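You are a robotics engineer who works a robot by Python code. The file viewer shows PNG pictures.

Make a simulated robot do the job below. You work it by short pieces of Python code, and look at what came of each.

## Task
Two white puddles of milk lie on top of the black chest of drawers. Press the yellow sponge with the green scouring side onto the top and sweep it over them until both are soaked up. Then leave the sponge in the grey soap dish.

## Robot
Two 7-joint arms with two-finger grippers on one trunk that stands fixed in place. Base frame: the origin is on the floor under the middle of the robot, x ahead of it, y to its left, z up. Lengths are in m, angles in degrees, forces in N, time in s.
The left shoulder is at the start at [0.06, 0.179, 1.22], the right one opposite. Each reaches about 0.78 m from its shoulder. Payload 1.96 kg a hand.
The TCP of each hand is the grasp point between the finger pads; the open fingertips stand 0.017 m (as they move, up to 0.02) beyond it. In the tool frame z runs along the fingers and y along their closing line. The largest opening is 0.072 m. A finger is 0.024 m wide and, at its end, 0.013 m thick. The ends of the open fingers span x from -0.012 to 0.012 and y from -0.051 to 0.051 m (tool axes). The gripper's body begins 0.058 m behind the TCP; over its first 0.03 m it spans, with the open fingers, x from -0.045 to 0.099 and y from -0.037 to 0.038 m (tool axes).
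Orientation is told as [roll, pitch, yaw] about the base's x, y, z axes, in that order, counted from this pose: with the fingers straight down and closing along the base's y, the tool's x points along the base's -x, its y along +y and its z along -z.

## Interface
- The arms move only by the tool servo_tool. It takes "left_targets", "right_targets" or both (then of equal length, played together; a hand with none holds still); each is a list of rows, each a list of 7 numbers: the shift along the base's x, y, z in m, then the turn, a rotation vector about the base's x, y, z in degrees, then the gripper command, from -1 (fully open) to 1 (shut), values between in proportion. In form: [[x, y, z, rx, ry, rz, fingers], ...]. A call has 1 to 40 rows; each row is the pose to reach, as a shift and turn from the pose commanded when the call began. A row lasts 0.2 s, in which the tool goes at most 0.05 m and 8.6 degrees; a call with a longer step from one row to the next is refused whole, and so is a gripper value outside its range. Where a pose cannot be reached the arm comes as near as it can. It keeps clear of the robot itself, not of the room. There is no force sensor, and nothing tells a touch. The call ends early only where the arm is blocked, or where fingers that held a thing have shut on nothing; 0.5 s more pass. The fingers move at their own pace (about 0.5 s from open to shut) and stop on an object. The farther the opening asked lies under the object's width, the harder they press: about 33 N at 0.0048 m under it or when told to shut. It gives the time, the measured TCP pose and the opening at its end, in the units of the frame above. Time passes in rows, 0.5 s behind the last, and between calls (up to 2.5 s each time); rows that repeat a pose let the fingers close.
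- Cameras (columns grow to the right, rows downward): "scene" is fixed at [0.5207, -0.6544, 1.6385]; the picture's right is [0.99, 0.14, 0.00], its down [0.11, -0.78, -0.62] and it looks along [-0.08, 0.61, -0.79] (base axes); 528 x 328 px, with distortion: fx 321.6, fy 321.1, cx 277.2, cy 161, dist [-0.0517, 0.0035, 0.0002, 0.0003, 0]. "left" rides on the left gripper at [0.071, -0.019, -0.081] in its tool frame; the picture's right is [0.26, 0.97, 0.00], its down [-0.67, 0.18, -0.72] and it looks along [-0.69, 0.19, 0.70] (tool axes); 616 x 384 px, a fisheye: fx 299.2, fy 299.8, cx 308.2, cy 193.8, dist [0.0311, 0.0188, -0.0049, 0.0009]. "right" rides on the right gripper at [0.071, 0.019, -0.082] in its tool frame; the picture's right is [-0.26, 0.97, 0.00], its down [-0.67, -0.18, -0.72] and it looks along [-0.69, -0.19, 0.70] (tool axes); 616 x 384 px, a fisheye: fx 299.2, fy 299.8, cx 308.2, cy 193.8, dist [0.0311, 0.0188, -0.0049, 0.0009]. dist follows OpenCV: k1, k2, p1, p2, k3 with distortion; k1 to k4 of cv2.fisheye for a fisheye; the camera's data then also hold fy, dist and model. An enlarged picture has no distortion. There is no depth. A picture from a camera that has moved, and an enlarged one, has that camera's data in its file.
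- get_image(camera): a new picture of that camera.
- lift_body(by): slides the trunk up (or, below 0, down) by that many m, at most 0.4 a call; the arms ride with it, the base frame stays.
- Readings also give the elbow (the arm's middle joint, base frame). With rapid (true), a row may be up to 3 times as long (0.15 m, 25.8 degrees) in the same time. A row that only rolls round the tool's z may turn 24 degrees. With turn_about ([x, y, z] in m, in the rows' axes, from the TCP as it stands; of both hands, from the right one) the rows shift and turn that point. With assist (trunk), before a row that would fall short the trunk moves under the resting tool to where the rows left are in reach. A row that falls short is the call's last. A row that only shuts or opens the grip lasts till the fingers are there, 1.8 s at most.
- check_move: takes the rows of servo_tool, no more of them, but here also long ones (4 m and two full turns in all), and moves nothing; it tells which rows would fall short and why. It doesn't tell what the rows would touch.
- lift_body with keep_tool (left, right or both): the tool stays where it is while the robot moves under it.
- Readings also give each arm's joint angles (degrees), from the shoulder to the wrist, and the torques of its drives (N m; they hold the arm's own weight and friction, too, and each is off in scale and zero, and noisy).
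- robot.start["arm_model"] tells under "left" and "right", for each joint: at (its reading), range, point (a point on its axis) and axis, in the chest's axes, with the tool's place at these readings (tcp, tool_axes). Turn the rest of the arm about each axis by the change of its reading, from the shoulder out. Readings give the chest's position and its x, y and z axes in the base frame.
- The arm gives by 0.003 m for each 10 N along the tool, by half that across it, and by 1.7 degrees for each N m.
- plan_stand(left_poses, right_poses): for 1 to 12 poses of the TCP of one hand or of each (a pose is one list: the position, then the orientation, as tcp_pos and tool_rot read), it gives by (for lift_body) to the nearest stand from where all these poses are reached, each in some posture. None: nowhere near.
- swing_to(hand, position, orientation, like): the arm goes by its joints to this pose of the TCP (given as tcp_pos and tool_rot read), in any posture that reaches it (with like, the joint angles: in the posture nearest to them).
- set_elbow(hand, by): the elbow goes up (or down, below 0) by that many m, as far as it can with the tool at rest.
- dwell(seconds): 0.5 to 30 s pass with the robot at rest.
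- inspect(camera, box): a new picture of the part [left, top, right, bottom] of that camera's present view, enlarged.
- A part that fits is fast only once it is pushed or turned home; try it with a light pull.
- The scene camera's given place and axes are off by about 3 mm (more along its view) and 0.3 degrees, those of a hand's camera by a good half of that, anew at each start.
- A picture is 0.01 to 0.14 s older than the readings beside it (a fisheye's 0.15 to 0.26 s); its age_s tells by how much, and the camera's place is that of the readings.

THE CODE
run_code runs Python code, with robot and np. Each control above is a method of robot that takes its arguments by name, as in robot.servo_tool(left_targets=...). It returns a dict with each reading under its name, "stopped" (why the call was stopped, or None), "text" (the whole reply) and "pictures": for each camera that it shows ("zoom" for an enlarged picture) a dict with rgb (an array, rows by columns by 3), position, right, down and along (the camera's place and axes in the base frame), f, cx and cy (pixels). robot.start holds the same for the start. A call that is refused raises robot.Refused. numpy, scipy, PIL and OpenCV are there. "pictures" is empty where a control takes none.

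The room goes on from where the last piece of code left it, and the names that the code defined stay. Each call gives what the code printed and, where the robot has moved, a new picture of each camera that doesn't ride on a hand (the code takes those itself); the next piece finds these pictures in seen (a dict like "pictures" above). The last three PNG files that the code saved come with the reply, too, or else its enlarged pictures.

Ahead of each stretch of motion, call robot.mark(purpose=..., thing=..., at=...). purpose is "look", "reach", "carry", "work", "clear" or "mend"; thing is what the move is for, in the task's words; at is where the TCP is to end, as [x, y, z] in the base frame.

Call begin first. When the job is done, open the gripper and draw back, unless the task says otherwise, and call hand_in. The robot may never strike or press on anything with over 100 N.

Request:
begin()

```text
The code runs in /workdir/runs/start0.
clock: 0.0
left_tcp_pos: [0.3913, 0.0945, 1.1359]
left_tool_rot: [-0.1, 0.0, 0.0]
left_width: 0.0719
left_joint angles: [-11.9, 7.0, 2.3, 119.6, -0.3, 53.3, 14.4]
left_joint torques: [0.19, -8.8, 0.4, -6.04, 0.03, -0.02, 0.01]
left_elbow: [0.1246, 0.1623, 1.4854]
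right_tcp_pos: [0.3958, -0.2626, 1.0657]
right_tool_rot: [-0.1, 0.1, 0.0]
right_width: 0.0719
right_joint angles: [7.2, 17.4, -7.2, 121.7, 3.2, 41.0, -16.4]
right_joint torques: [-0.78, -9.7, -0.78, -4.77, -0.08, 0.05, 0.02]
right_elbow: [0.1737, -0.1967, 1.4671]
trunk travel left (down, up): [-0.765, 0.225]
chest position: [0.0029, -0.0005, 1.2181]
chest axes: [[1.0, 0.0, -0.0014], [0.0, 1.0, 0.0004], [0.0014, -0.0004, 1.0]]
at 0 s; pictures: scene
```

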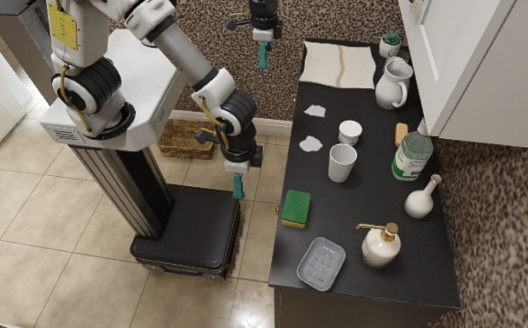

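```python
from PIL import Image
import cv2
print(robot.start.keys())
print(robot.start['arm_model'])
P={}
for c in ['scene','left','right']:
    r=robot.get_image(camera=c)
    p=r['pictures'][c]; P[c]=p
    print(c,{k:v for k,v in p.items() if k!='rgb'})
    Image.fromarray(p['rgb']).resize((p['rgb'].shape[1]*2,p['rgb'].shape[0]*2),Image.LANCZOS).save(f'{c}0.png')
```

```text
dict_keys(['stopped', 'text', 'clock', 'left_tcp_pos', 'left_tool_rot', 'left_width', 'left_joint angles', 'left_joint torques', 'left_elbow', 'right_tcp_pos', 'right_tool_rot', 'right_width', 'right_joint angles', 'right_joint torques', 'right_elbow', 'trunk travel left (down, up)', 'chest position', 'chest axes', 'pictures', 'arm_model'])
{'left': {'at': [-11.89, 7.04, 2.3, 119.63, -0.33, 53.32, 14.36], 'range': [[-129.0, 129.0], [-18.0, 155.0], [-147.0, 147.0], [2.0, 147.0], [-164.0, 164.0], [-115.0, 55.0], [-172.0, 172.0]], 'point': [[0.0584, 0.179, -0.0996], [0.0582, 0.1791, 0.0004], [0.0678, 0.177, 0.0808], [0.1235, 0.1639, 0.2642], [0.2214, 0.139, 0.2322], [0.387, 0.0966, 0.1054], [0.3871, 0.0965, 0.0354]], 'axis': [[-0.0014, 0.0004, 1.0], [0.2061, 0.9785, -0.0001], [-0.1184, 0.0248, -0.9927], [0.2449, 0.9695, -0.005], [-0.7779, 0.1995, 0.5959], [0.2482, 0.9687, -0.0004], [-0.0017, 0.0008, 1.0]], 'slides': [False, False, False, False, False, False, False], 'tcp': [0.3873, 0.0964, -0.0826], 'tool_axes': [[-1.0, 0.0002, -0.0017], [0.0002, 1.0, -0.0008], [0.0017, -0.0008, -1.0]]}, 'right': {'at': [7.16, 17.41, -7.18, 121.74, 3.21, 40.98, -16.44], 'range': [[-129.0, 129.0], [-18.0, 155.0], [-147.0, 147.0], [2.0, 147.0], [-164.0, 164.0], [-115.0, 55.0], [-172.0, 172.0]], 'point': [[0.0584, -0.1781, -0.0994], [0.0582, -0.178, 0.0006], [0.0822, -0.181, 0.0779], [0.17, -0.1964, 0.248], [0.2586, -0.2206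, 0.1952], [0.3928, -0.2603, 0.0348], [0.3929, -0.2604, -0.0352]], 'axis': [[0.0014, -0.0004, -1.0], [0.1247, 0.9922, -0.0002], [0.2956, -0.0369, 0.9546], [0.2421, 0.9695, -0.0375], [0.6304, -0.1866, -0.7535], [0.2831, 0.9591, -0.0006], [0.0018, -0.0012, -1.0]], 'slides': [False, False, False, False, False, False, False], 'tcp': [0.3932, -0.2605, -0.1532], 'tool_axes': [[-1.0, 0.0, -0.0018], [0.0, 1.0, -0.0012], [0.0018, -0.0012, -1.0]]}}
scene {'position': array([ 0.5207, -0.6544,  1.6385]), 'right': array([0.9905, 0.1373, 0.    ]), 'down': array([ 0.1082, -0.7802, -0.6161]), 'along': array([-0.0846,  0.6103, -0.7877]), 'f': 321.6, 'cx': 277.2, 'cy': 161.0, 'fy': 321.1, 'dist': array([-0.0517,  0.0035,  0.0002,  0.0003,  0.    ]), 'model': 'radial', 'age_s': 0.036}
left {'position': array([0.3198, 0.0762, 1.2169]), 'right': array([-2.622e-01,  9.650e-01, -6.000e-04]), 'down': array([0.6757, 0.184 , 0.7138]), 'along': array([ 0.6889,  0.1868, -0.7003]), 'f': 299.2, 'cx': 308.2, 'cy': 193.8, 'fy': 299.8, 'dist': array([ 0.0311,  0.0188, -0.0049,  0.0009]), 'model': 'fisheye', 'age_s': 0.22}
right {'position': array([ 0.3245, -0.2416,  1.1462]), 'right': array([ 2.614e-01,  9.653e-01, -6.000e-04]), 'down': array([ 0.6759, -0.1825,  0.7141]), 'along': array([ 0.6891, -0.1871, -0.7001]), 'f': 299.2, 'cx': 308.2, 'cy': 193.8, 'fy': 299.8, 'dist': array([ 0.0311,  0.0188, -0.0049,  0.0009]), 'model': 'fisheye', 'age_s': 0.23}
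at 0 s; pictures: scene0.png, left0.png, right0.png
```

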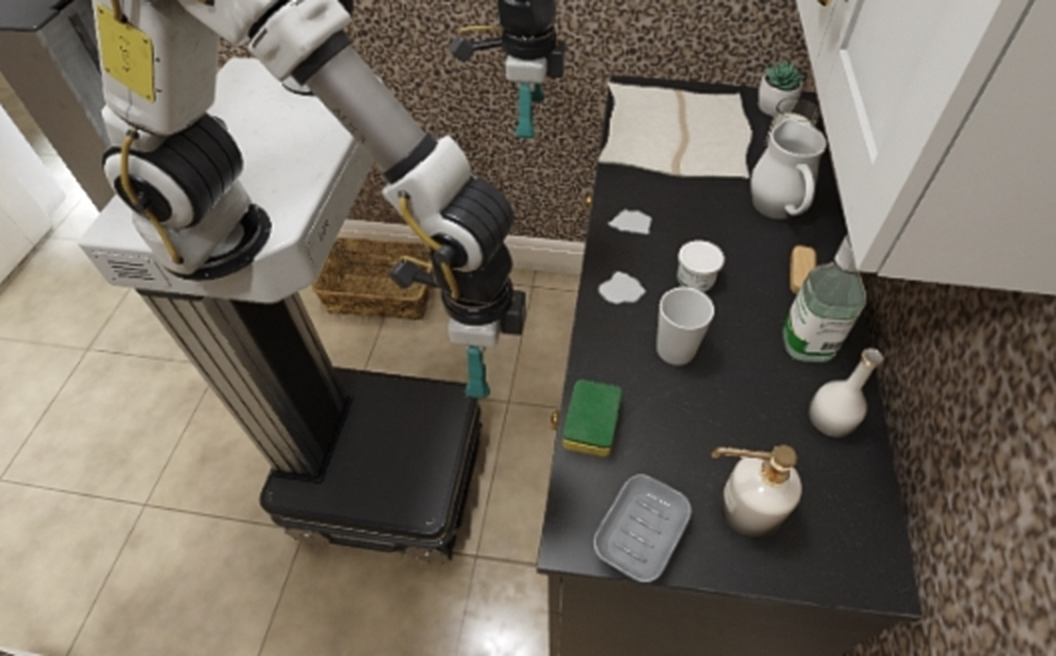

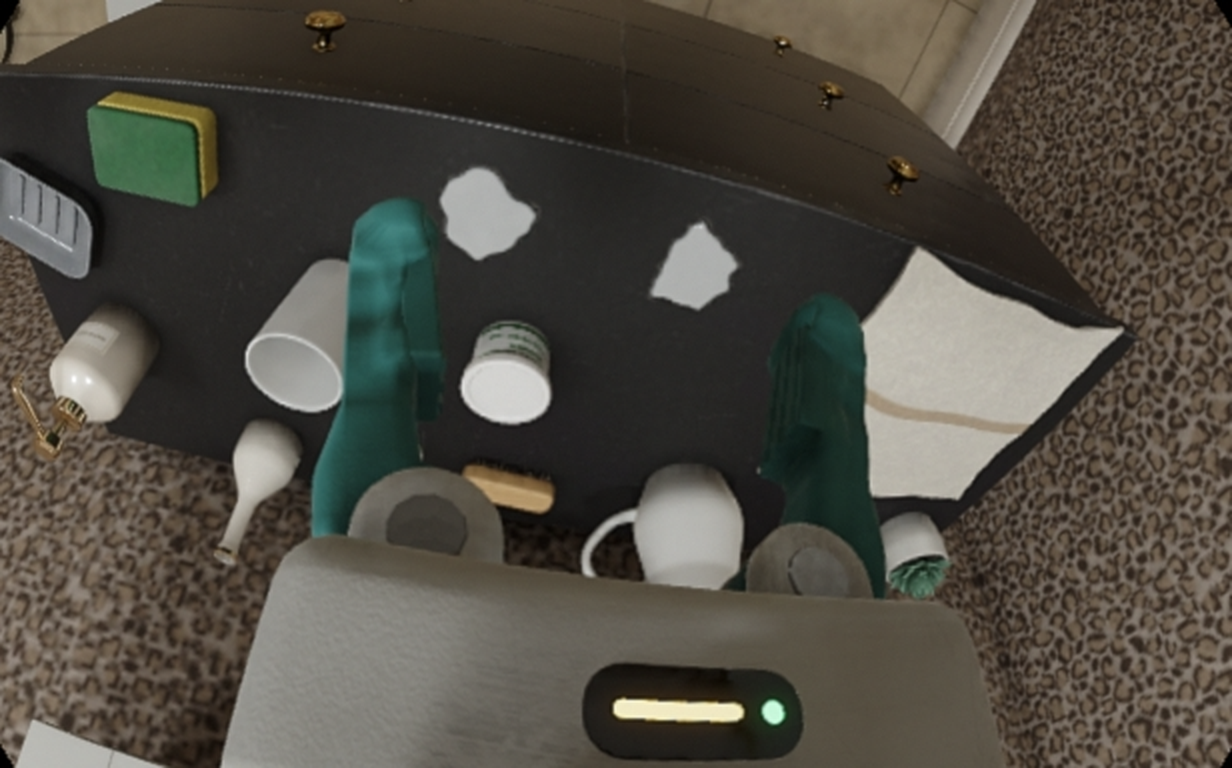

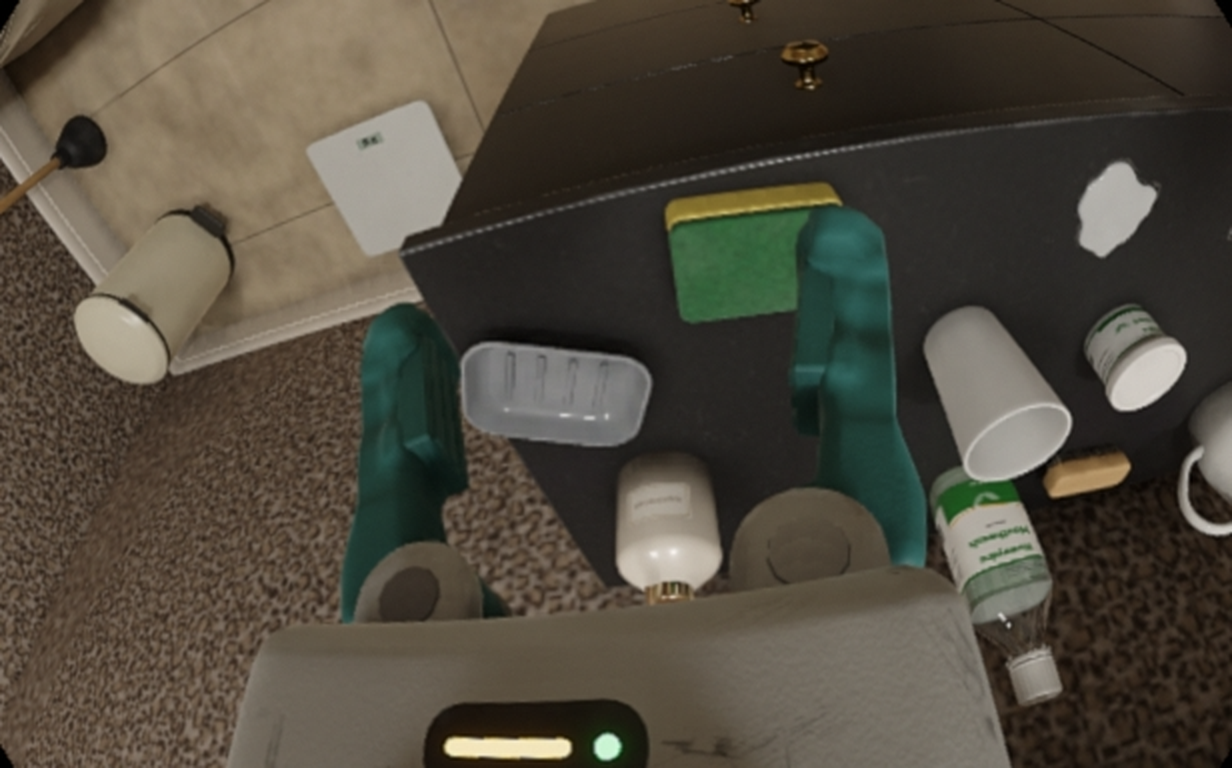

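```python
def ray(p,u,v):
    m=p.get('model'); 
    K=np.array([[p['f'],0,p['cx']],[0,p.get('fy',p['f']),p['cy']],[0,0,1.]])
    pt=np.array([[[u,v]]],float)
    d=p.get('dist')
    if m=='fisheye': xy=cv2.fisheye.undistortPoints(pt,K,np.array(d,float))[0,0]
    elif d is not None and len(d): xy=cv2.undistortPoints(pt,K,np.array(d,float))[0,0]
    else: xy=np.array([(u-p['cx'])/K[0,0],(v-p['cy'])/K[1,1]])
    r=xy[0]*np.array(p['right'])+xy[1]*np.array(p['down'])+np.array(p['along'])
    return np.array(p['position']),r/np.linalg.norm(r)
def proj(p,X):
    X=np.atleast_2d(np.array(X,float))-p['position']
    c=np.stack([X@p['right'],X@p['down'],X@p['along']],1)
    K=np.array([[p['f'],0,p['cx']],[0,p.get('fy',p['f']),p['cy']],[0,0,1.]])
    d=p.get('dist'); z=np.zeros(3)
    if p.get('model')=='fisheye':
        r=np.hypot(c[:,0],c[:,1])+1e-12; th=np.arctan2(r,c[:,2]); td=th*(1+d[0]*th**2+d[1]*th**4+d[2]*th**6+d[3]*th**8)
        return np.stack([K[0,0]*td*c[:,0]/r+K[0,2],K[1,1]*td*c[:,1]/r+K[1,2]],1)
    return cv2.projectPoints(c,z,z,K,np.array(d,float) if d is not None and len(d) else None)[0][:,0]
def onz(p,u,v,z):
    o,r=ray(p,u,v); return o+r*(z-o[2])/r[2]
def tri(*obs):
    A=np.zeros((3,3));b=np.zeros(3);rs=[ray(*o) for o in obs]
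    for o,r in rs:
        M=np.eye(3)-np.outer(r,r);A+=M;b+=M@o
    X=np.linalg.solve(A,b)
    return X,[round(float(np.linalg.norm(np.cross(X-o,r))),4) for o,r in rs]
Z={}
def zoom(name,cam,box):
    p=robot.inspect(camera=cam,box=box)['pictures']['zoom'];Z[name]=p
    Image.fromarray(p['rgb']).save(name+'.png'); print(name,p['rgb'].shape,{k:v for k,v in p.items() if k!='rgb'})
    return p
zoom('s_sp','scene',[262,175,342,240]);zoom('l_sp','left',[25,25,135,115]);zoom('r_sp','right',[320,75,440,175])
```

```text
s_sp (328, 528, 3) {'position': array([ 0.5207, -0.6544,  1.6385]), 'right': array([0.9905, 0.1373, 0.    ]), 'down': array([ 0.1082, -0.7802, -0.6161]), 'along': array([-0.0846,  0.6103, -0.7877]), 'f': 1613.0, 'cx': 139.0, 'cy': -70.4, 'age_s': 0.036}
l_sp (616, 616, 3) {'position': array([0.3198, 0.0762, 1.2169]), 'right': array([-2.622e-01,  9.650e-01, -6.000e-04]), 'down': array([0.6757, 0.184 , 0.7138]), 'along': array([ 0.6889,  0.1868, -0.7003]), 'f': 742.5, 'cx': 1105.1, 'cy': 747.7, 'age_s': 0.22}
r_sp (616, 616, 3) {'position': array([ 0.3245, -0.2416,  1.1462]), 'right': array([ 2.614e-01,  9.653e-01, -6.000e-04]), 'down': array([ 0.6759, -0.1825,  0.7141]), 'along': array([ 0.6891, -0.1871, -0.7001]), 'f': 1359.8, 'cx': -53.6, 'cy': 651.9, 'age_s': 0.23}
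at 0 s; pictures: s_sp.png, l_sp.png, r_sp.png
```

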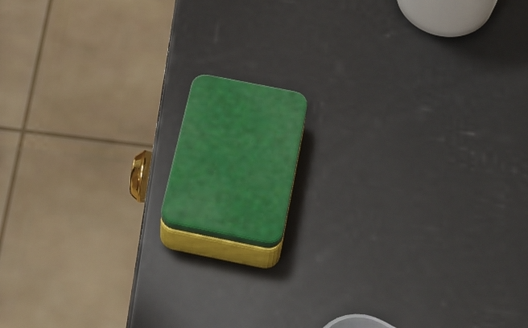

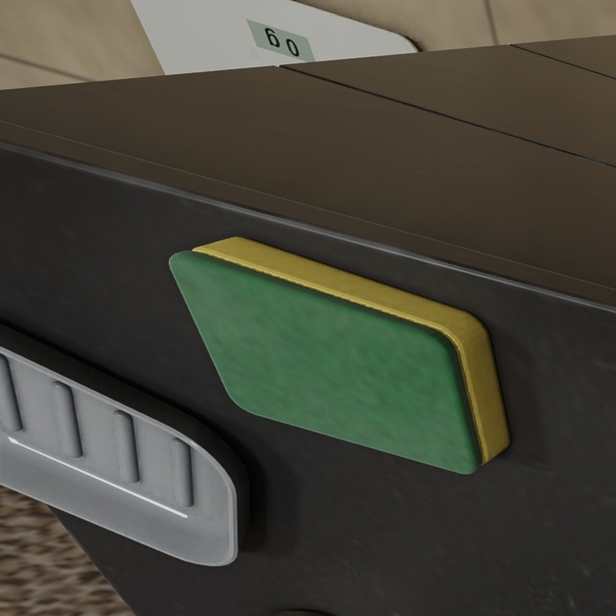

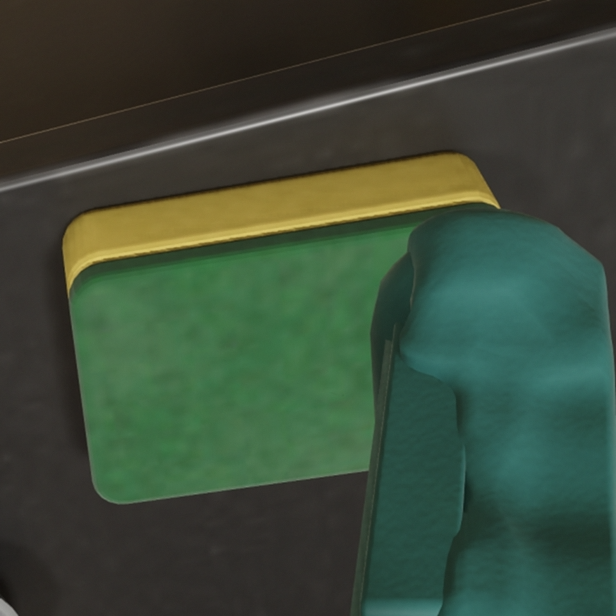

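```python
zoom('s_pd','scene',[280,95,380,185]);zoom('l_pd','left',[205,60,385,220]);zoom('r_pd','right',[510,55,610,155])
```

```text
s_pd (328, 528, 3) {'position': array([ 0.5207, -0.6544,  1.6385]), 'right': array([0.9905, 0.1373, 0.    ]), 'down': array([ 0.1082, -0.7802, -0.6161]), 'along': array([-0.0846,  0.6103, -0.7877]), 'f': 1162.6, 'cx': 71.8, 'cy': 240.8, 'age_s': 0.036}
l_pd (616, 616, 3) {'position': array([0.3198, 0.0762, 1.2169]), 'right': array([-2.622e-01,  9.650e-01, -6.000e-04]), 'down': array([0.6757, 0.184 , 0.7138]), 'along': array([ 0.6889,  0.1868, -0.7003]), 'f': 932.9, 'cx': 355.8, 'cy': 495.8, 'age_s': 0.22}
r_pd (616, 616, 3) {'position': array([ 0.3245, -0.2416,  1.1462]), 'right': array([ 2.614e-01,  9.653e-01, -6.000e-04]), 'down': array([ 0.6759, -0.1825,  0.7141]), 'along': array([ 0.6891, -0.1871, -0.7001]), 'f': 755.9, 'cx': -594.2, 'cy': 642.5, 'age_s': 0.23}
at 0 s; pictures: s_pd.png, l_pd.png, r_pd.png
```

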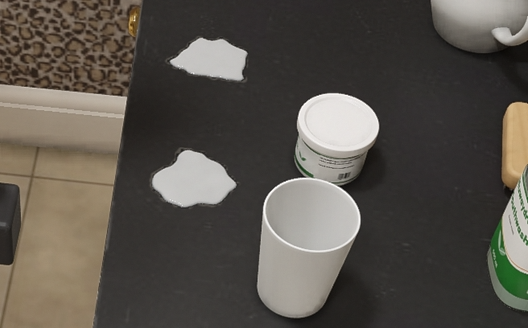

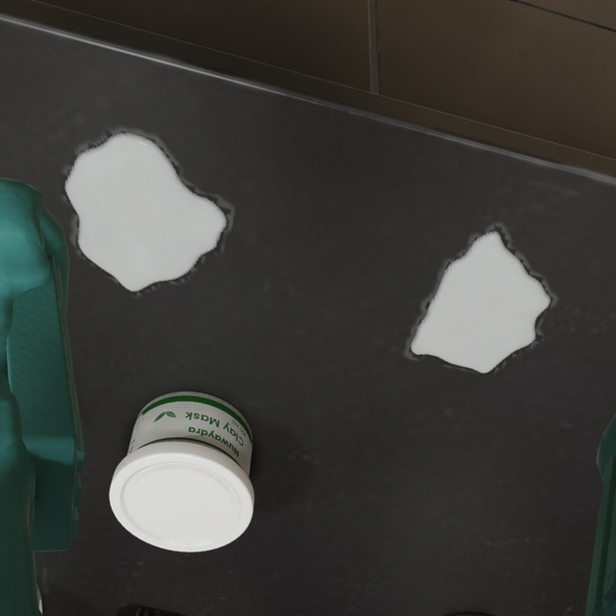

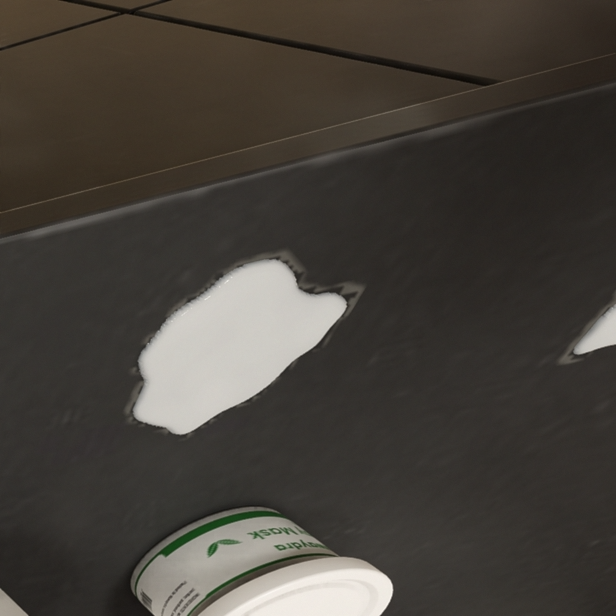

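```python
def contour(p,seed,th=150):
    g=p['rgb'].min(2); m=(g>th).astype(np.uint8)
    n,l=cv2.connectedComponents(m); m=(l==l[seed[1],seed[0]]).astype(np.uint8)
    return max(cv2.findContours(m,cv2.RETR_EXTERNAL,cv2.CHAIN_APPROX_NONE)[0],key=len)[:,0].astype(float)
def cen(p,c,z):
    X=np.array([onz(p,u,v,z)[:2] for u,v in c]); M=cv2.moments((X*1000).astype(np.float32))
    return np.array([M['m10'],M['m01']])/M['m00']/1000,M['m00'],X.min(0),X.max(0)
C={'sA':('s_pd',(193,180)),'sB':('s_pd',(212,60)),'lA':('l_pd',(140,210)),'lB':('l_pd',(485,305)),'rA':('r_pd',(230,340))}
CC={k:contour(Z[v[0]],v[1]) for k,v in C.items()}
for z in [0.82,0.83,0.84,0.85,0.86,0.87,0.88]:
    print(z,{k:cen(Z[C[k][0]],CC[k],z)[0].round(4).tolist() for k in C})
print(tri((Z['s_pd'],236,185),(Z['l_pd'],135,291),(Z['r_pd'],182,434)))
print(tri((Z['s_pd'],171,62),(Z['l_pd'],495,231)))
print(tri((Z['s_pd'],242,80),(Z['l_pd'],411,351)))
print('sponge')
print(tri((Z['s_sp'],163,222),(Z['l_sp'],173,256),(Z['r_sp'],78,282)))
print(tri((Z['s_sp'],278,243),(Z['l_sp'],238,406),(Z['r_sp'],101,498)))
print(tri((Z['s_sp'],197,77),(Z['l_sp'],445,337)))
print(tri((Z['s_sp'],305,95),(Z['l_sp'],474,472)))
```

```text
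0.82 {'sA': [0.5348, 0.0667], 'sB': [0.5418, 0.2327], 'lA': [0.5582, 0.0363], 'lB': [0.5658, 0.2084], 'rA': [0.5626, 0.0694]}
0.83 {'sA': [0.5346, 0.0579], 'sB': [0.5415, 0.2218], 'lA': [0.5522, 0.0373], 'lB': [0.5596, 0.205], 'rA': [0.5553, 0.0599]}
0.84 {'sA': [0.5344, 0.0491], 'sB': [0.5413, 0.211], 'lA': [0.5462, 0.0383], 'lB': [0.5534, 0.2017], 'rA': [0.548, 0.0503]}
0.85 {'sA': [0.5342, 0.0403], 'sB': [0.541, 0.2002], 'lA': [0.5402, 0.0393], 'lB': [0.5472, 0.1984], 'rA': [0.5407, 0.0408]}
0.86 {'sA': [0.5341, 0.0314], 'sB': [0.5408, 0.1893], 'lA': [0.5342, 0.0403], 'lB': [0.541, 0.1951], 'rA': [0.5334, 0.0313]}
0.87 {'sA': [0.5339, 0.0226], 'sB': [0.5405, 0.1785], 'lA': [0.5282, 0.0413], 'lB': [0.5348, 0.1917], 'rA': [0.5261, 0.0217]}
0.88 {'sA': [0.5337, 0.0138], 'sB': [0.5403, 0.1677], 'lA': [0.5222, 0.0423], 'lB': [0.5286, 0.1884], 'rA': [0.5188, 0.0122]}
(array([0.57536026, 0.03940915, 0.85177584]), [0.0029, 0.0022, 0.0021])
(array([0.50269801, 0.18736067, 0.85370472]), [0.0014, 0.0014])
(array([0.57242107, 0.17148377, 0.85427069]), [0.0015, 0.0015])
sponge
(array([ 0.48162322, -0.25506649,  0.87927992]), [0.0037, 0.0027, 0.0011])
(array([ 0.541563  , -0.2603196 ,  0.88079721]), [0.0029, 0.0024, 0.0011])
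(array([ 0.48734446, -0.16340451,  0.87823678]), [0.0021, 0.0021])
(array([ 0.54775789, -0.16851354,  0.88098631]), [0.002, 0.002])
at 0 s; pictures: none, as the robot has not moved
```

```python
def plan(p,z,x0,x1,y0,y1,s=4000,grid=0.02):
    xs=x0+np.arange(int((x1-x0)*s))/s; ys=y1-np.arange(int((y1-y0)*s))/s
    X,Y=np.meshgrid(xs,ys); uv=proj(p,np.stack([X.ravel(),Y.ravel(),np.full(X.size,z)],1)).reshape(*X.shape,2).astype(np.float32)
    im=cv2.remap(np.ascontiguousarray(p['rgb']),uv[...,0],uv[...,1],cv2.INTER_LINEAR)
    ov=im.copy()
    for x in np.arange(np.ceil(x0/grid)*grid,x1,grid):
        u=int(round((x-x0)*s));cv2.line(ov,(u,0),(u,im.shape[0]),(255,60,60),1)
    for y in np.arange(np.ceil(y0/grid)*grid,y1,grid):
        v=int(round((y1-y)*s));cv2.line(ov,(0,v),(im.shape[1],v),(255,60,60),1)
    im=cv2.addWeighted(im,.6,ov,.4,0)
    for x in np.arange(np.ceil(x0/grid)*grid,x1,grid):
        cv2.putText(im,f'{x:.2f}',(int((x-x0)*s)+1,12),0,.38,(255,255,0))
    for y in np.arange(np.ceil(y0/grid)*grid,y1,grid):
        cv2.putText(im,f'{y:.2f}',(0,int((y1-y)*s)-2),0,.38,(255,255,0))
    return im
Image.fromarray(np.hstack([plan(Z[k],0.880,0.46,0.58,-0.28,-0.14) for k in ['s_sp','l_sp','r_sp']])).save('a.png')
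Image.fromarray(np.hstack([plan(P[k],0.851,0.42,0.95,-0.48,0.42,s=1000,grid=0.05) for k in ['scene','left','right']])).save('b.png')
```

```text
at 0 s; pictures: a.png, b.png
```

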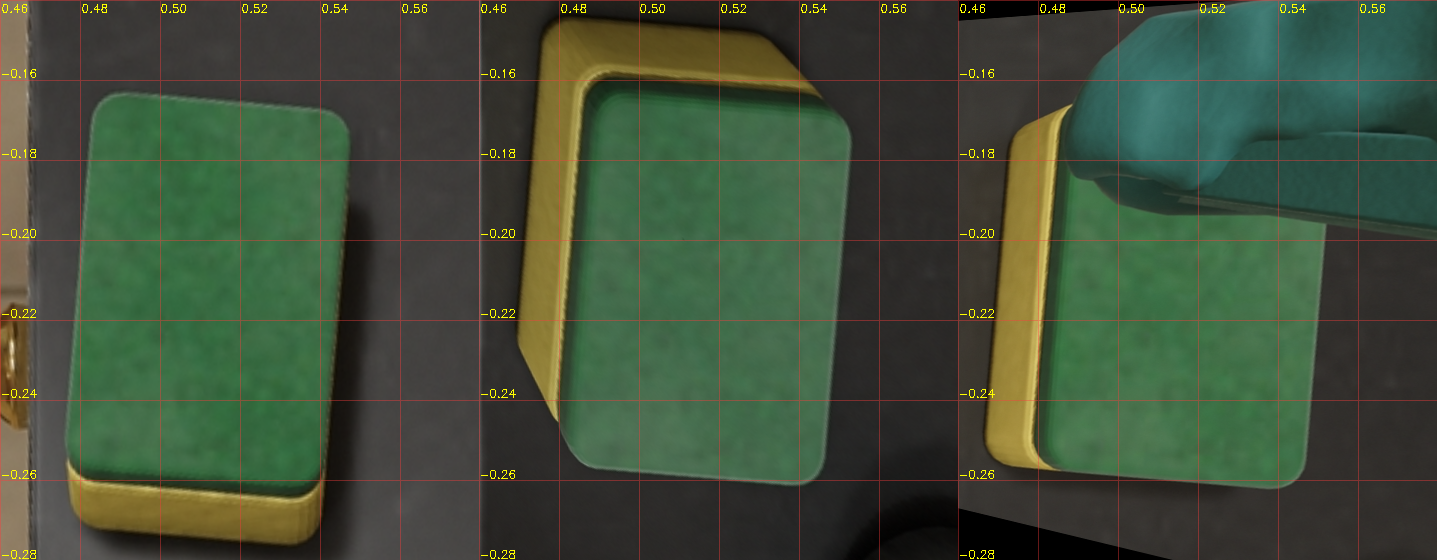

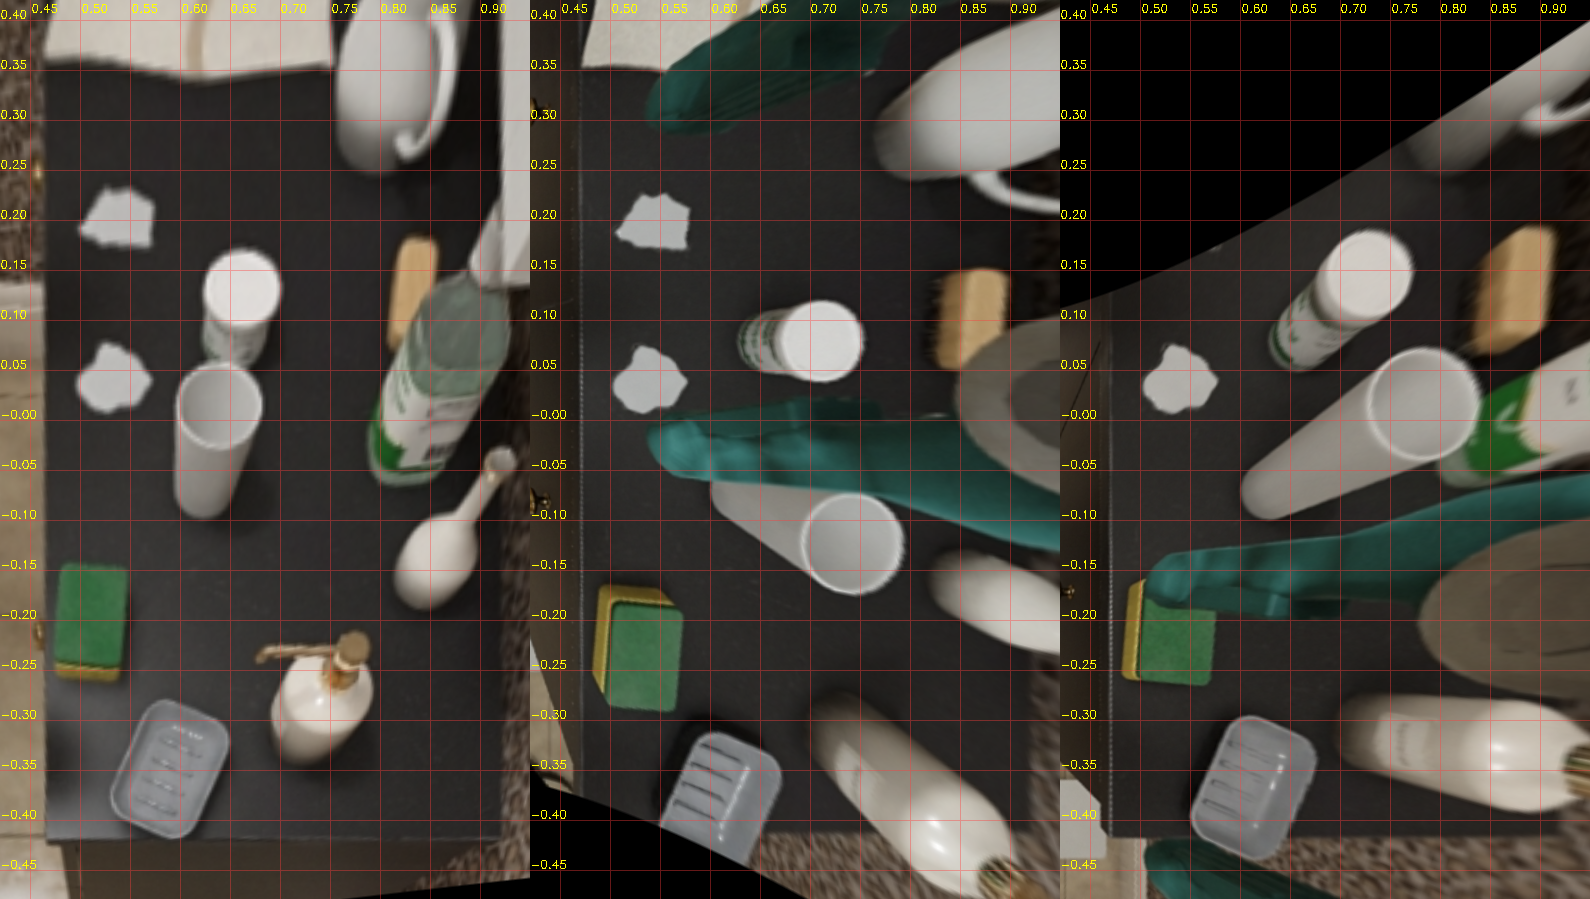

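```python
zoom('s_d','scene',[280,225,380,300]);zoom('r_d','right',[220,140,335,250]);zoom('s_all','scene',[265,90,465,300])
```

```text
s_d (328, 528, 3) {'position': array([ 0.5207, -0.6544,  1.6385]), 'right': array([0.9905, 0.1373, 0.    ]), 'down': array([ 0.1082, -0.7802, -0.6161]), 'along': array([-0.0846,  0.6103, -0.7877]), 'f': 1370.2, 'cx': 35.7, 'cy': -273.7, 'age_s': 0.036}
r_d (616, 616, 3) {'position': array([ 0.3245, -0.2416,  1.1462]), 'right': array([ 2.614e-01,  9.653e-01, -6.000e-04]), 'down': array([ 0.6759, -0.1825,  0.7141]), 'along': array([ 0.6891, -0.1871, -0.7001]), 'f': 1552.7, 'cx': 475.0, 'cy': 301.2, 'age_s': 0.23}
s_all (328, 528, 3) {'position': array([ 0.5207, -0.6544,  1.6385]), 'right': array([0.9905, 0.1373, 0.    ]), 'down': array([ 0.1082, -0.7802, -0.6161]), 'along': array([-0.0846,  0.6103, -0.7877]), 'f': 489.7, 'cx': 126.3, 'cy': 110.4, 'age_s': 0.036}
at 0 s; pictures: s_d.png, r_d.png, s_all.png
```

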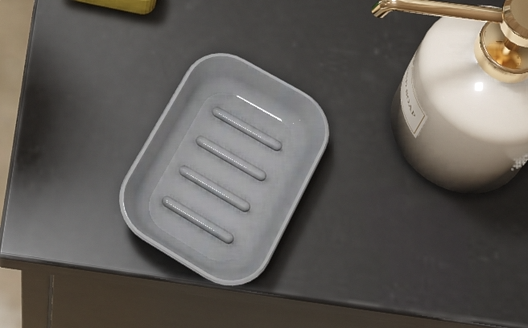

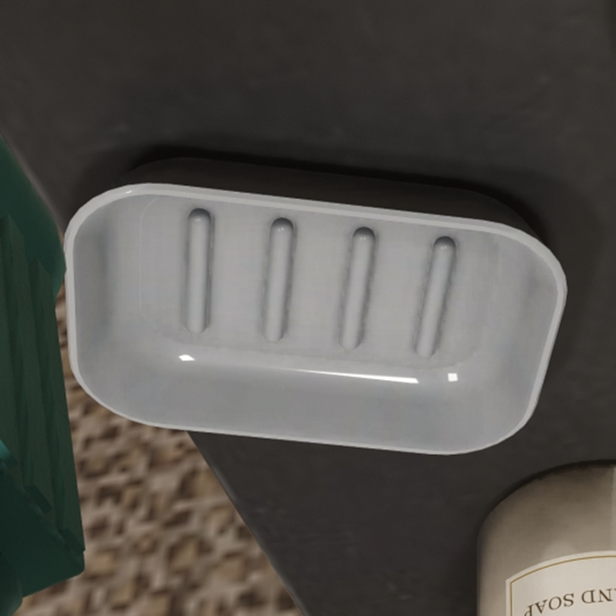

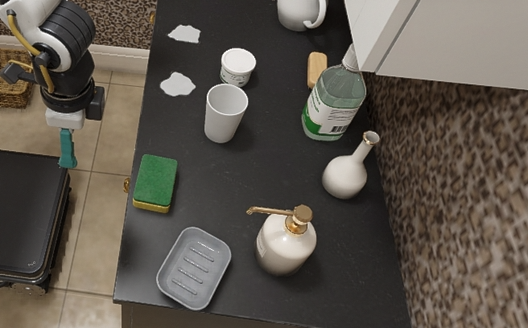

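```python
print('ribs')
for a,b in [((165,201),(200,213)),((231,239),(197,328)),((215,111),(445,241)),((279,146),(425,352))]:
    print(tri((Z['s_d'],*a),(Z['r_d'],*b)))
zoom('l_d','left',[0,60,90,240])
Image.fromarray(np.hstack([plan(Z[k],0.875,0.51,0.67,-0.44,-0.27,s=3000) for k in ['s_d','r_d']]+[plan(P['left'],0.875,0.51,0.67,-0.44,-0.27,s=3000)])).save('a.png')
print('nozzle',tri((Z['s_all'],248,212),(P['left'],9,192)))
print('cup top',tri((Z['s_pd'],312,215),(P['left'],148,186),(P['right'],509,221)))
print('jar top',tri((Z['s_pd'],338,120),(Z['l_pd'],182,500)))
Image.fromarray(np.hstack([plan(P[k],0.95,0.55,0.72,-0.15,0.02,s=3000) for k in P])).save('b.png')
```

```text
ribs
(array([ 0.55811228, -0.37788013,  0.85796197]), [0.0018, 0.0018])
(array([ 0.59624713, -0.39428062,  0.85872646]), [0.0017, 0.0017])
(array([ 0.58284488, -0.32098265,  0.85884425]), [0.0015, 0.0015])
(array([ 0.62087712, -0.3374394 ,  0.85948006]), [0.0014, 0.0014])
l_d (616, 616, 3) {'position': array([0.3198, 0.0762, 1.2169]), 'right': array([-2.622e-01,  9.650e-01, -6.000e-04]), 'down': array([0.6757, 0.184 , 0.7138]), 'along': array([ 0.6889,  0.1868, -0.7003]), 'f': 651.0, 'cx': 1131.9, 'cy': 467.2, 'age_s': 0.22}
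nozzle (array([ 0.65535146, -0.30878639,  0.98874453]), [0.0047, 0.0047])
cup top (array([ 0.62715047, -0.06866794,  0.94816715]), [0.0016, 0.0015, 0.0018])
jar top (array([0.65361551, 0.07985284, 0.90309409]), [0.0002, 0.0002])
at 0 s; pictures: l_d.png, a.png, b.png
```

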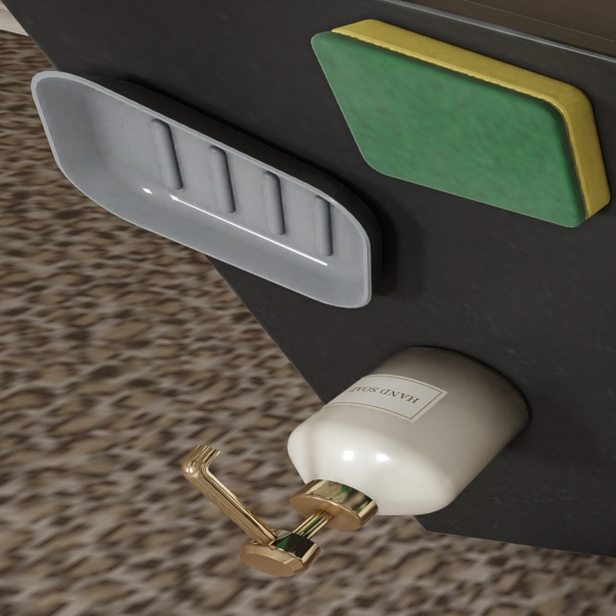

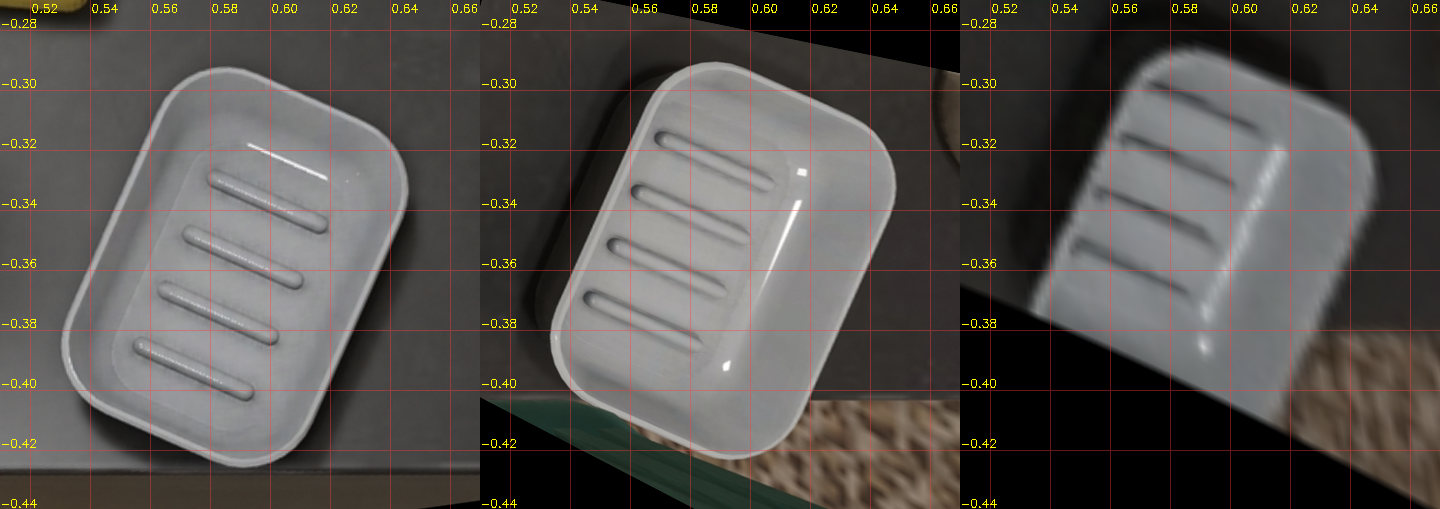

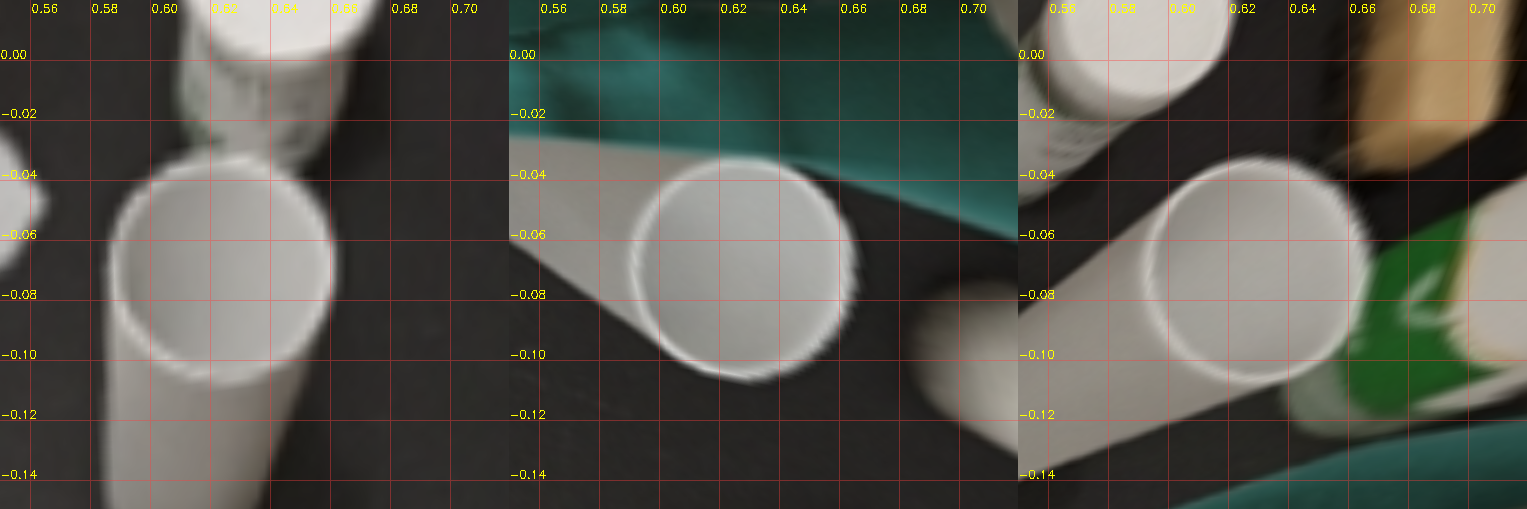

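```python
from scipy.spatial.transform import Rotation as Rt, Slerp
R0=np.diag([-1.,1,-1])
def ori(head,tilt,flip=False):
    # rotation relative to the reference pose; fingers lean toward heading by tilt
    r=Rt.from_euler('z',head,degrees=True)*Rt.from_euler('y',-tilt,degrees=True)
    return r*Rt.from_euler('z',180,degrees=True) if flip else r
def rpy(r): return r.as_euler('xyz',degrees=True).round(2).tolist()
for k in ['lA','rA','lB','sB']: print(k,cen(Z[C[k][0]],CC[k],0.8515))
for flip in [False,True]:
  for t in [0,10,15,20,25,30]:
    poses=[[0.5165,-0.212,0.88]+rpy(ori(85.3,t,flip)),[0.54,0.04,0.88]+rpy(ori(70,t,flip)),[0.55,0.205,0.88]+rpy(ori(45,t,flip)),[0.591,-0.357,0.893]+rpy(ori(66.5,t,flip))]
    out=[]
    for ps in [poses]+[[p] for p in poses]:
        r=robot.plan_stand(right_poses=ps); out.append(r.get('by'))
    print(flip,t,out)
print(r['text'])
```

```text
lA (array([0.5392897 , 0.03948348]), 3128.614882508031, array([0.50368868, 0.00828463]), array([0.57672441, 0.07459709]))
rA (array([0.53962157, 0.03938387]), 3233.397909525738, array([0.50352955, 0.00763729]), array([0.57730571, 0.07525995]))
lB (array([0.54630886, 0.19788162]), 2841.04301190516, array([0.5064769 , 0.17252152]), array([0.57888333, 0.22703783]))
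sB (array([0.54099392, 0.19854146]), 2870.4873644956388, array([0.50061626, 0.17305072]), array([0.57368874, 0.22820982]))
False 0 [None, -0.1, -0.1, None, None]
False 10 [None, -0.1, -0.1, None, None]
False 15 [None, -0.1, -0.1, None, None]
False 20 [None, -0.1, -0.1, None, None]
False 25 [None, -0.1, -0.1, None, None]
False 30 [None, -0.1, -0.1, None, None]
True 0 [None, -0.1, -0.1, None, None]
True 10 [None, -0.1, -0.1, None, None]
True 15 [None, -0.1, -0.1, None, None]
True 20 [None, -0.1, -0.1, None, None]
True 25 [None, -0.1, -0.1, None, None]
True 30 [None, -0.1, -0.1, None, None]
by: None
at 0 s; pictures: scene
```

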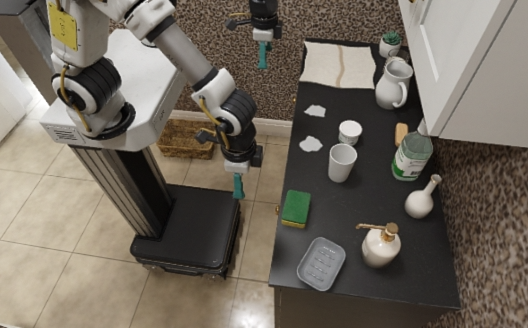

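```python
from scipy.optimize import least_squares
AM=robot.start['arm_model']
CH=np.array(robot.start['chest position']);CA=np.array(robot.start['chest axes']).T
def rot(a,t):
    K=np.array([[0,-a[2],a[1]],[a[2],0,-a[0]],[-a[1],a[0],0]]);return np.eye(3)+np.sin(t)*K+(1-np.cos(t))*K@K
MM={h:dict(at=np.array(m['at']),pt=np.array(m['point']),ax=np.array(m['axis'])/np.linalg.norm(m['axis'],axis=1)[:,None],tcp=np.array(m['tcp']),R=np.array(m['tool_axes']).T,rg=np.array(m['range'])) for h,m in AM.items()}
def fk(h,q,dz=0,full=False):
    m=MM[h];R=np.eye(3);t=np.zeros(3);pts=[]
    for i in range(7):
        pts.append(R@m['pt'][i]+t)
        Ri=rot(m['ax'][i],np.radians(q[i]-m['at'][i]));ti=m['pt'][i]-Ri@m['pt'][i]
        t=R@ti+t;R=R@Ri
    o=CH+[0,0,dz]
    p=CA@(R@m['tcp']+t)+o;Rr=CA@R@m['R']
    if full: return p,Rr,np.array(pts)@CA.T+o
    return p,Rr
def ik(h,p,r,dz,q0,mg=3,w=2e-5):
    m=MM[h];Rg=r.as_matrix()@R0
    def f(q):
        pp,RR=fk(h,q,dz);E=RR@Rg.T
        return np.r_[pp-p,0.2*Rt.from_matrix(E).as_rotvec(),w*(q-q0)]
    lo,hi=m['rg'][:,0]+mg,m['rg'][:,1]-mg
    s=least_squares(f,np.clip(q0,lo+1e-3,hi-1e-3),bounds=(lo,hi),x_scale=50,max_nfev=60)
    return s.x,np.linalg.norm(s.fun[:6])
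q=MM['right']['at'].copy()
print(fk('right',q))
for e in [2,5,10,20,30,40,60]:
    q[3]=e;_,_,pts=fk('right',q,0,True);print(e,np.linalg.norm(pts[5]-pts[1]))
print(ori(45,30).as_matrix()@R0)
import time;t0=time.time()
qs=MM['right']['at']
for t in [0,15,30]:
  for nm,p,hd in [('pick',[0.5165,-0.212,0.88],85.3),('A',[0.54,0.04,0.88],70),('B',[0.55,0.205,0.88],45),('dish',[0.591,-0.357,0.893],66.5)]:
    for dz in [0.05,0,-0.1]:
        o=[ik('right',np.array(p),ori(hd,t),dz,np.array(s,float)) for s in [qs,[20,70,60,50,100,-70,0],[20,70,-60,50,-100,-70,0]]]
        print(t,nm,dz,[(x.round().astype(int).tolist(),round(e,4)) for x,e in o])
print(time.time()-t0)
```

```text
(array([ 0.39588552, -0.26093872,  1.06424532]), array([[-1.00000252e+00, -1.68000000e-06,  4.00000000e-04],
       [ 7.20000000e-07,  1.00000048e+00, -8.00000000e-04],
       [-4.00000000e-04, -8.00000000e-04, -1.00000300e+00]]))
2 0.5840400290726163
5 0.5853873828849072
10 0.5867458864944592
20 0.5861295684591713
30 0.5810763701756771
40 0.571625382280436
60 0.5398563654698412
[[-6.12372436e-01 -7.07106781e-01  3.53553391e-01]
 [-6.12372436e-01  7.07106781e-01  3.53553391e-01]
 [-5.00000000e-01  2.77555756e-17 -8.66025404e-01]]
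0 pick 0.05 [([12, 73, 11, 77, -19, 32, -77], np.float64(0.0)), ([26, 78, 31, 77, 128, -39, 121], np.float64(0.0)), ([-29, 88, -50, 77, -103, -51, 52], np.float64(0.0))]
0 pick 0 [([13, 64, 11, 84, -18, 34, -78], np.float64(0.0)), ([27, 69, 32, 84, 132, -41, 120], np.float64(0.0)), ([-33, 81, -53, 84, -105, -55, 51], np.float64(0.0))]
0 pick -0.1 [([13, 48, 12, 91, -13, 43, -81], np.float64(0.0)), ([34, 56, 40, 91, 136, -50, 118], np.float64(0.0)), ([-39, 72, -64, 91, -110, -65, 52], np.float64(0.0))]
0 A 0.05 [([-22, 86, 5, 46, -6, 48, -43], np.float64(0.0)), ([-22, 110, 68, 5, 110, -72, 137], np.float64(0.0165)), ([-47, 99, -58, 46, -107, -61, 113], np.float64(0.0))]
0 A 0 [([-22, 76, 6, 56, -7, 48, -42], np.float64(0.0)), ([-3, 85, 46, 56, 123, -58, 157], np.float64(0.0)), ([-51, 91, -59, 56, -108, -64, 109], np.float64(0.0))]
0 A -0.1 [([-24, 59, 0, 68, 0, 52, -45], np.float64(0.0045)), ([0, 70, 45, 65, 132, -63, 157], np.float64(0.0)), ([-56, 80, -65, 65, -111, -72, 106], np.float64(0.0))]
0 B 0.05 [([-38, 99, 0, 19, 0, 52, -7], np.float64(0.0505)), ([-35, 104, 21, 10, 161, -58, 169], np.float64(0.0524)), ([-44, 105, -53, 14, -122, -58, 167], np.float64(0.0498))]
0 B 0 [([-38, 90, 0, 28, 0, 52, -7], np.float64(0.0437)), ([-35, 100, 21, 8, 161, -65, 169], np.float64(0.0423)), ([-44, 100, -53, 14, -123, -65, 167], np.float64(0.0389))]
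0 B -0.1 [([-38, 72, 0, 45, 0, 52, -7], np.float64(0.0454)), ([-36, 92, 21, 6, 161, -77, 169], np.float64(0.0315)), ([-45, 92, -63, 14, -116, -77, 167], np.float64(0.0266))]
0 dish 0.05 [([19, 90, 0, 36, 0, 52, -85], np.float64(0.0106)), ([25, 105, 58, 13, 118, -68, 101], np.float64(0.002)), ([12, 105, -62, 14, -113, -68, 89], np.float64(0.0021))]
0 dish 0 [([19, 79, 0, 46, 0, 52, -85], np.float64(0.0098)), ([35, 93, 54, 36, 119, -67, 110], np.float64(0.0)), ([1, 96, -64, 36, -108, -70, 78], np.float64(0.0))]
0 dish -0.1 [([19, 61, 0, 62, 0, 52, -85], np.float64(0.0196)), ([39, 77, 51, 48, 127, -72, 113], np.float64(0.0)), ([-5, 84, -67, 48, -110, -78, 74], np.float64(0.0))]
15 pick 0.05 [([26, 76, 22, 76, -13, 34, -94], np.float64(0.0)), ([36, 82, 38, 76, 140, -38, 101], np.float64(0.0)), ([-18, 85, -42, 76, -99, -57, 41], np.float64(0.0))]
15 pick 0 [([27, 67, 23, 82, -11, 36, -93], np.float64(0.0)), ([38, 74, 39, 82, 143, -40, 102], np.float64(0.0)), ([-22, 77, -45, 82, -101, -60, 41], np.float64(0.0))]
15 pick -0.1 [([27, 51, 23, 90, -4, 43, -95], np.float64(0.0)), ([42, 59, 45, 90, 149, -47, 103], np.float64(0.0)), ([-28, 66, -55, 90, -107, -69, 44], np.float64(0.0))]
15 A 0.05 [([-11, 80, 16, 62, -6, 29, -52], np.float64(0.0)), ([-1, 85, 34, 62, 142, -33, 145], np.float64(0.0)), ([-44, 89, -42, 62, -99, -48, 90], np.float64(0.0))]
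15 A 0 [([-10, 71, 16, 70, -6, 31, -51], np.float64(0.0)), ([0, 76, 32, 70, 147, -34, 145], np.float64(0.0)), ([-47, 81, -45, 70, -100, -51, 90], np.float64(0.0))]
15 A -0.1 [([-9, 56, 17, 78, -3, 38, -50], np.float64(0.0)), ([6, 63, 41, 78, 145, -42, 149], np.float64(0.0)), ([-53, 69, -53, 78, -104, -60, 92], np.float64(0.0))]
15 B 0.05 [([-37, 103, 2, 14, 1, 45, -9], np.float64(0.0178)), ([-35, 107, 22, 8, 161, -48, 169], np.float64(0.0204)), ([-44, 106, -56, 14, -114, -49, 164], np.float64(0.0178))]
15 B 0 [([-38, 98, 0, 14, 2, 52, -9], np.float64(0.0056)), ([-36, 103, 23, 5, 161, -56, 169], np.float64(0.0109)), ([-44, 102, -60, 14, -113, -56, 165], np.float64(0.0055))]
15 B -0.1 [([-37, 76, 2, 37, 0, 52, -8], np.float64(0.0009)), ([-36, 93, 23, 5, 161, -69, 169], np.float64(0.0127)), ([-55, 88, -65, 36, -106, -64, 155], np.float64(0.0))]
15 dish 0.05 [([29, 91, 15, 36, 0, 52, -95], np.float64(0.0108)), ([31, 106, 67, 14, 125, -67, 90], np.float64(0.0022)), ([17, 105, -53, 14, -107, -69, 78], np.float64(0.0022))]
15 dish 0 [([30, 81, 15, 46, 0, 52, -94], np.float64(0.0094)), ([41, 95, 60, 36, 128, -65, 100], np.float64(0.0)), ([7, 94, -56, 37, -101, -72, 69], np.float64(0.0))]
15 dish -0.1 [([33, 63, 17, 62, 0, 52, -91], np.float64(0.0181)), ([46, 79, 56, 49, 136, -69, 104], np.float64(0.0)), ([1, 80, -59, 49, -104, -79, 67], np.float64(0.0))]
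30 pick 0.05 [([36, 83, 30, 70, -4, 41, -111], np.float64(0.0)), ([46, 92, 48, 70, 145, -45, 86], np.float64(0.0)), ([-8, 86, -37, 70, -96, -66, 34], np.float64(0.0))]
30 pick 0 [([37, 74, 31, 78, -3, 42, -108], np.float64(0.0)), ([48, 83, 48, 78, 149, -45, 88], np.float64(0.0)), ([-11, 78, -39, 78, -98, -69, 34], np.float64(0.0))]
30 pick -0.1 [([38, 57, 31, 87, 4, 48, -107], np.float64(0.0)), ([51, 68, 52, 87, 156, -50, 91], np.float64(0.0)), ([-17, 64, -46, 87, -103, -76, 37], np.float64(0.0))]
30 A 0.05 [([5, 84, 32, 70, -10, 18, -65], np.float64(0.0)), ([7, 85, 35, 70, 161, -18, 122], np.float64(0.0)), ([-33, 82, -26, 70, -88, -42, 64], np.float64(0.0))]
30 A 0 [([6, 75, 32, 78, -9, 19, -62], np.float64(0.0)), ([9, 76, 36, 78, 161, -19, 125], np.float64(0.0)), ([-36, 73, -28, 78, -90, -44, 66], np.float64(0.0))]
30 A -0.1 [([7, 58, 32, 87, -2, 25, -61], np.float64(0.0)), ([13, 61, 41, 87, 161, -26, 131], np.float64(0.0)), ([-43, 60, -38, 87, -96, -51, 73], np.float64(0.0))]
30 B 0.05 [([-35, 93, 4, 38, 3, 20, -14], np.float64(0.0)), ([-35, 110, 31, 5, 155, -37, 169], np.float64(0.0095)), ([-53, 100, -49, 38, -96, -32, 138], np.float64(0.0001))]
30 B 0 [([-35, 81, 5, 51, 3, 19, -13], np.float64(0.0)), ([-36, 105, 24, 5, 161, -45, 169], np.float64(0.0241)), ([-57, 90, -46, 51, -95, -34, 132], np.float64(0.0))]
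30 B -0.1 [([-34, 64, 5, 63, 2, 23, -11], np.float64(0.0)), ([-35, 94, 25, 5, 161, -59, 169], np.float64(0.041)), ([-63, 77, -52, 63, -98, -41, 132], np.float64(0.0))]
30 dish 0.05 [([38, 94, 29, 37, 0, 52, -105], np.float64(0.0185)), ([36, 109, 74, 14, 133, -68, 80], np.float64(0.0083)), ([23, 105, -40, 14, -106, -71, 69], np.float64(0.0083))]
30 dish 0 [([41, 85, 29, 47, 0, 52, -102], np.float64(0.0159)), ([43, 102, 71, 28, 133, -69, 87], np.float64(0.0)), ([16, 96, -49, 28, -95, -77, 64], np.float64(0.0001))]
30 dish -0.1 [([45, 68, 32, 62, 0, 52, -97], np.float64(0.0217)), ([51, 85, 64, 47, 143, -69, 95], np.float64(0.0)), ([9, 80, -50, 47, -98, -83, 61], np.float64(0.0))]
5.305390357971191
at 0 s; pictures: none, as the robot has not moved
```

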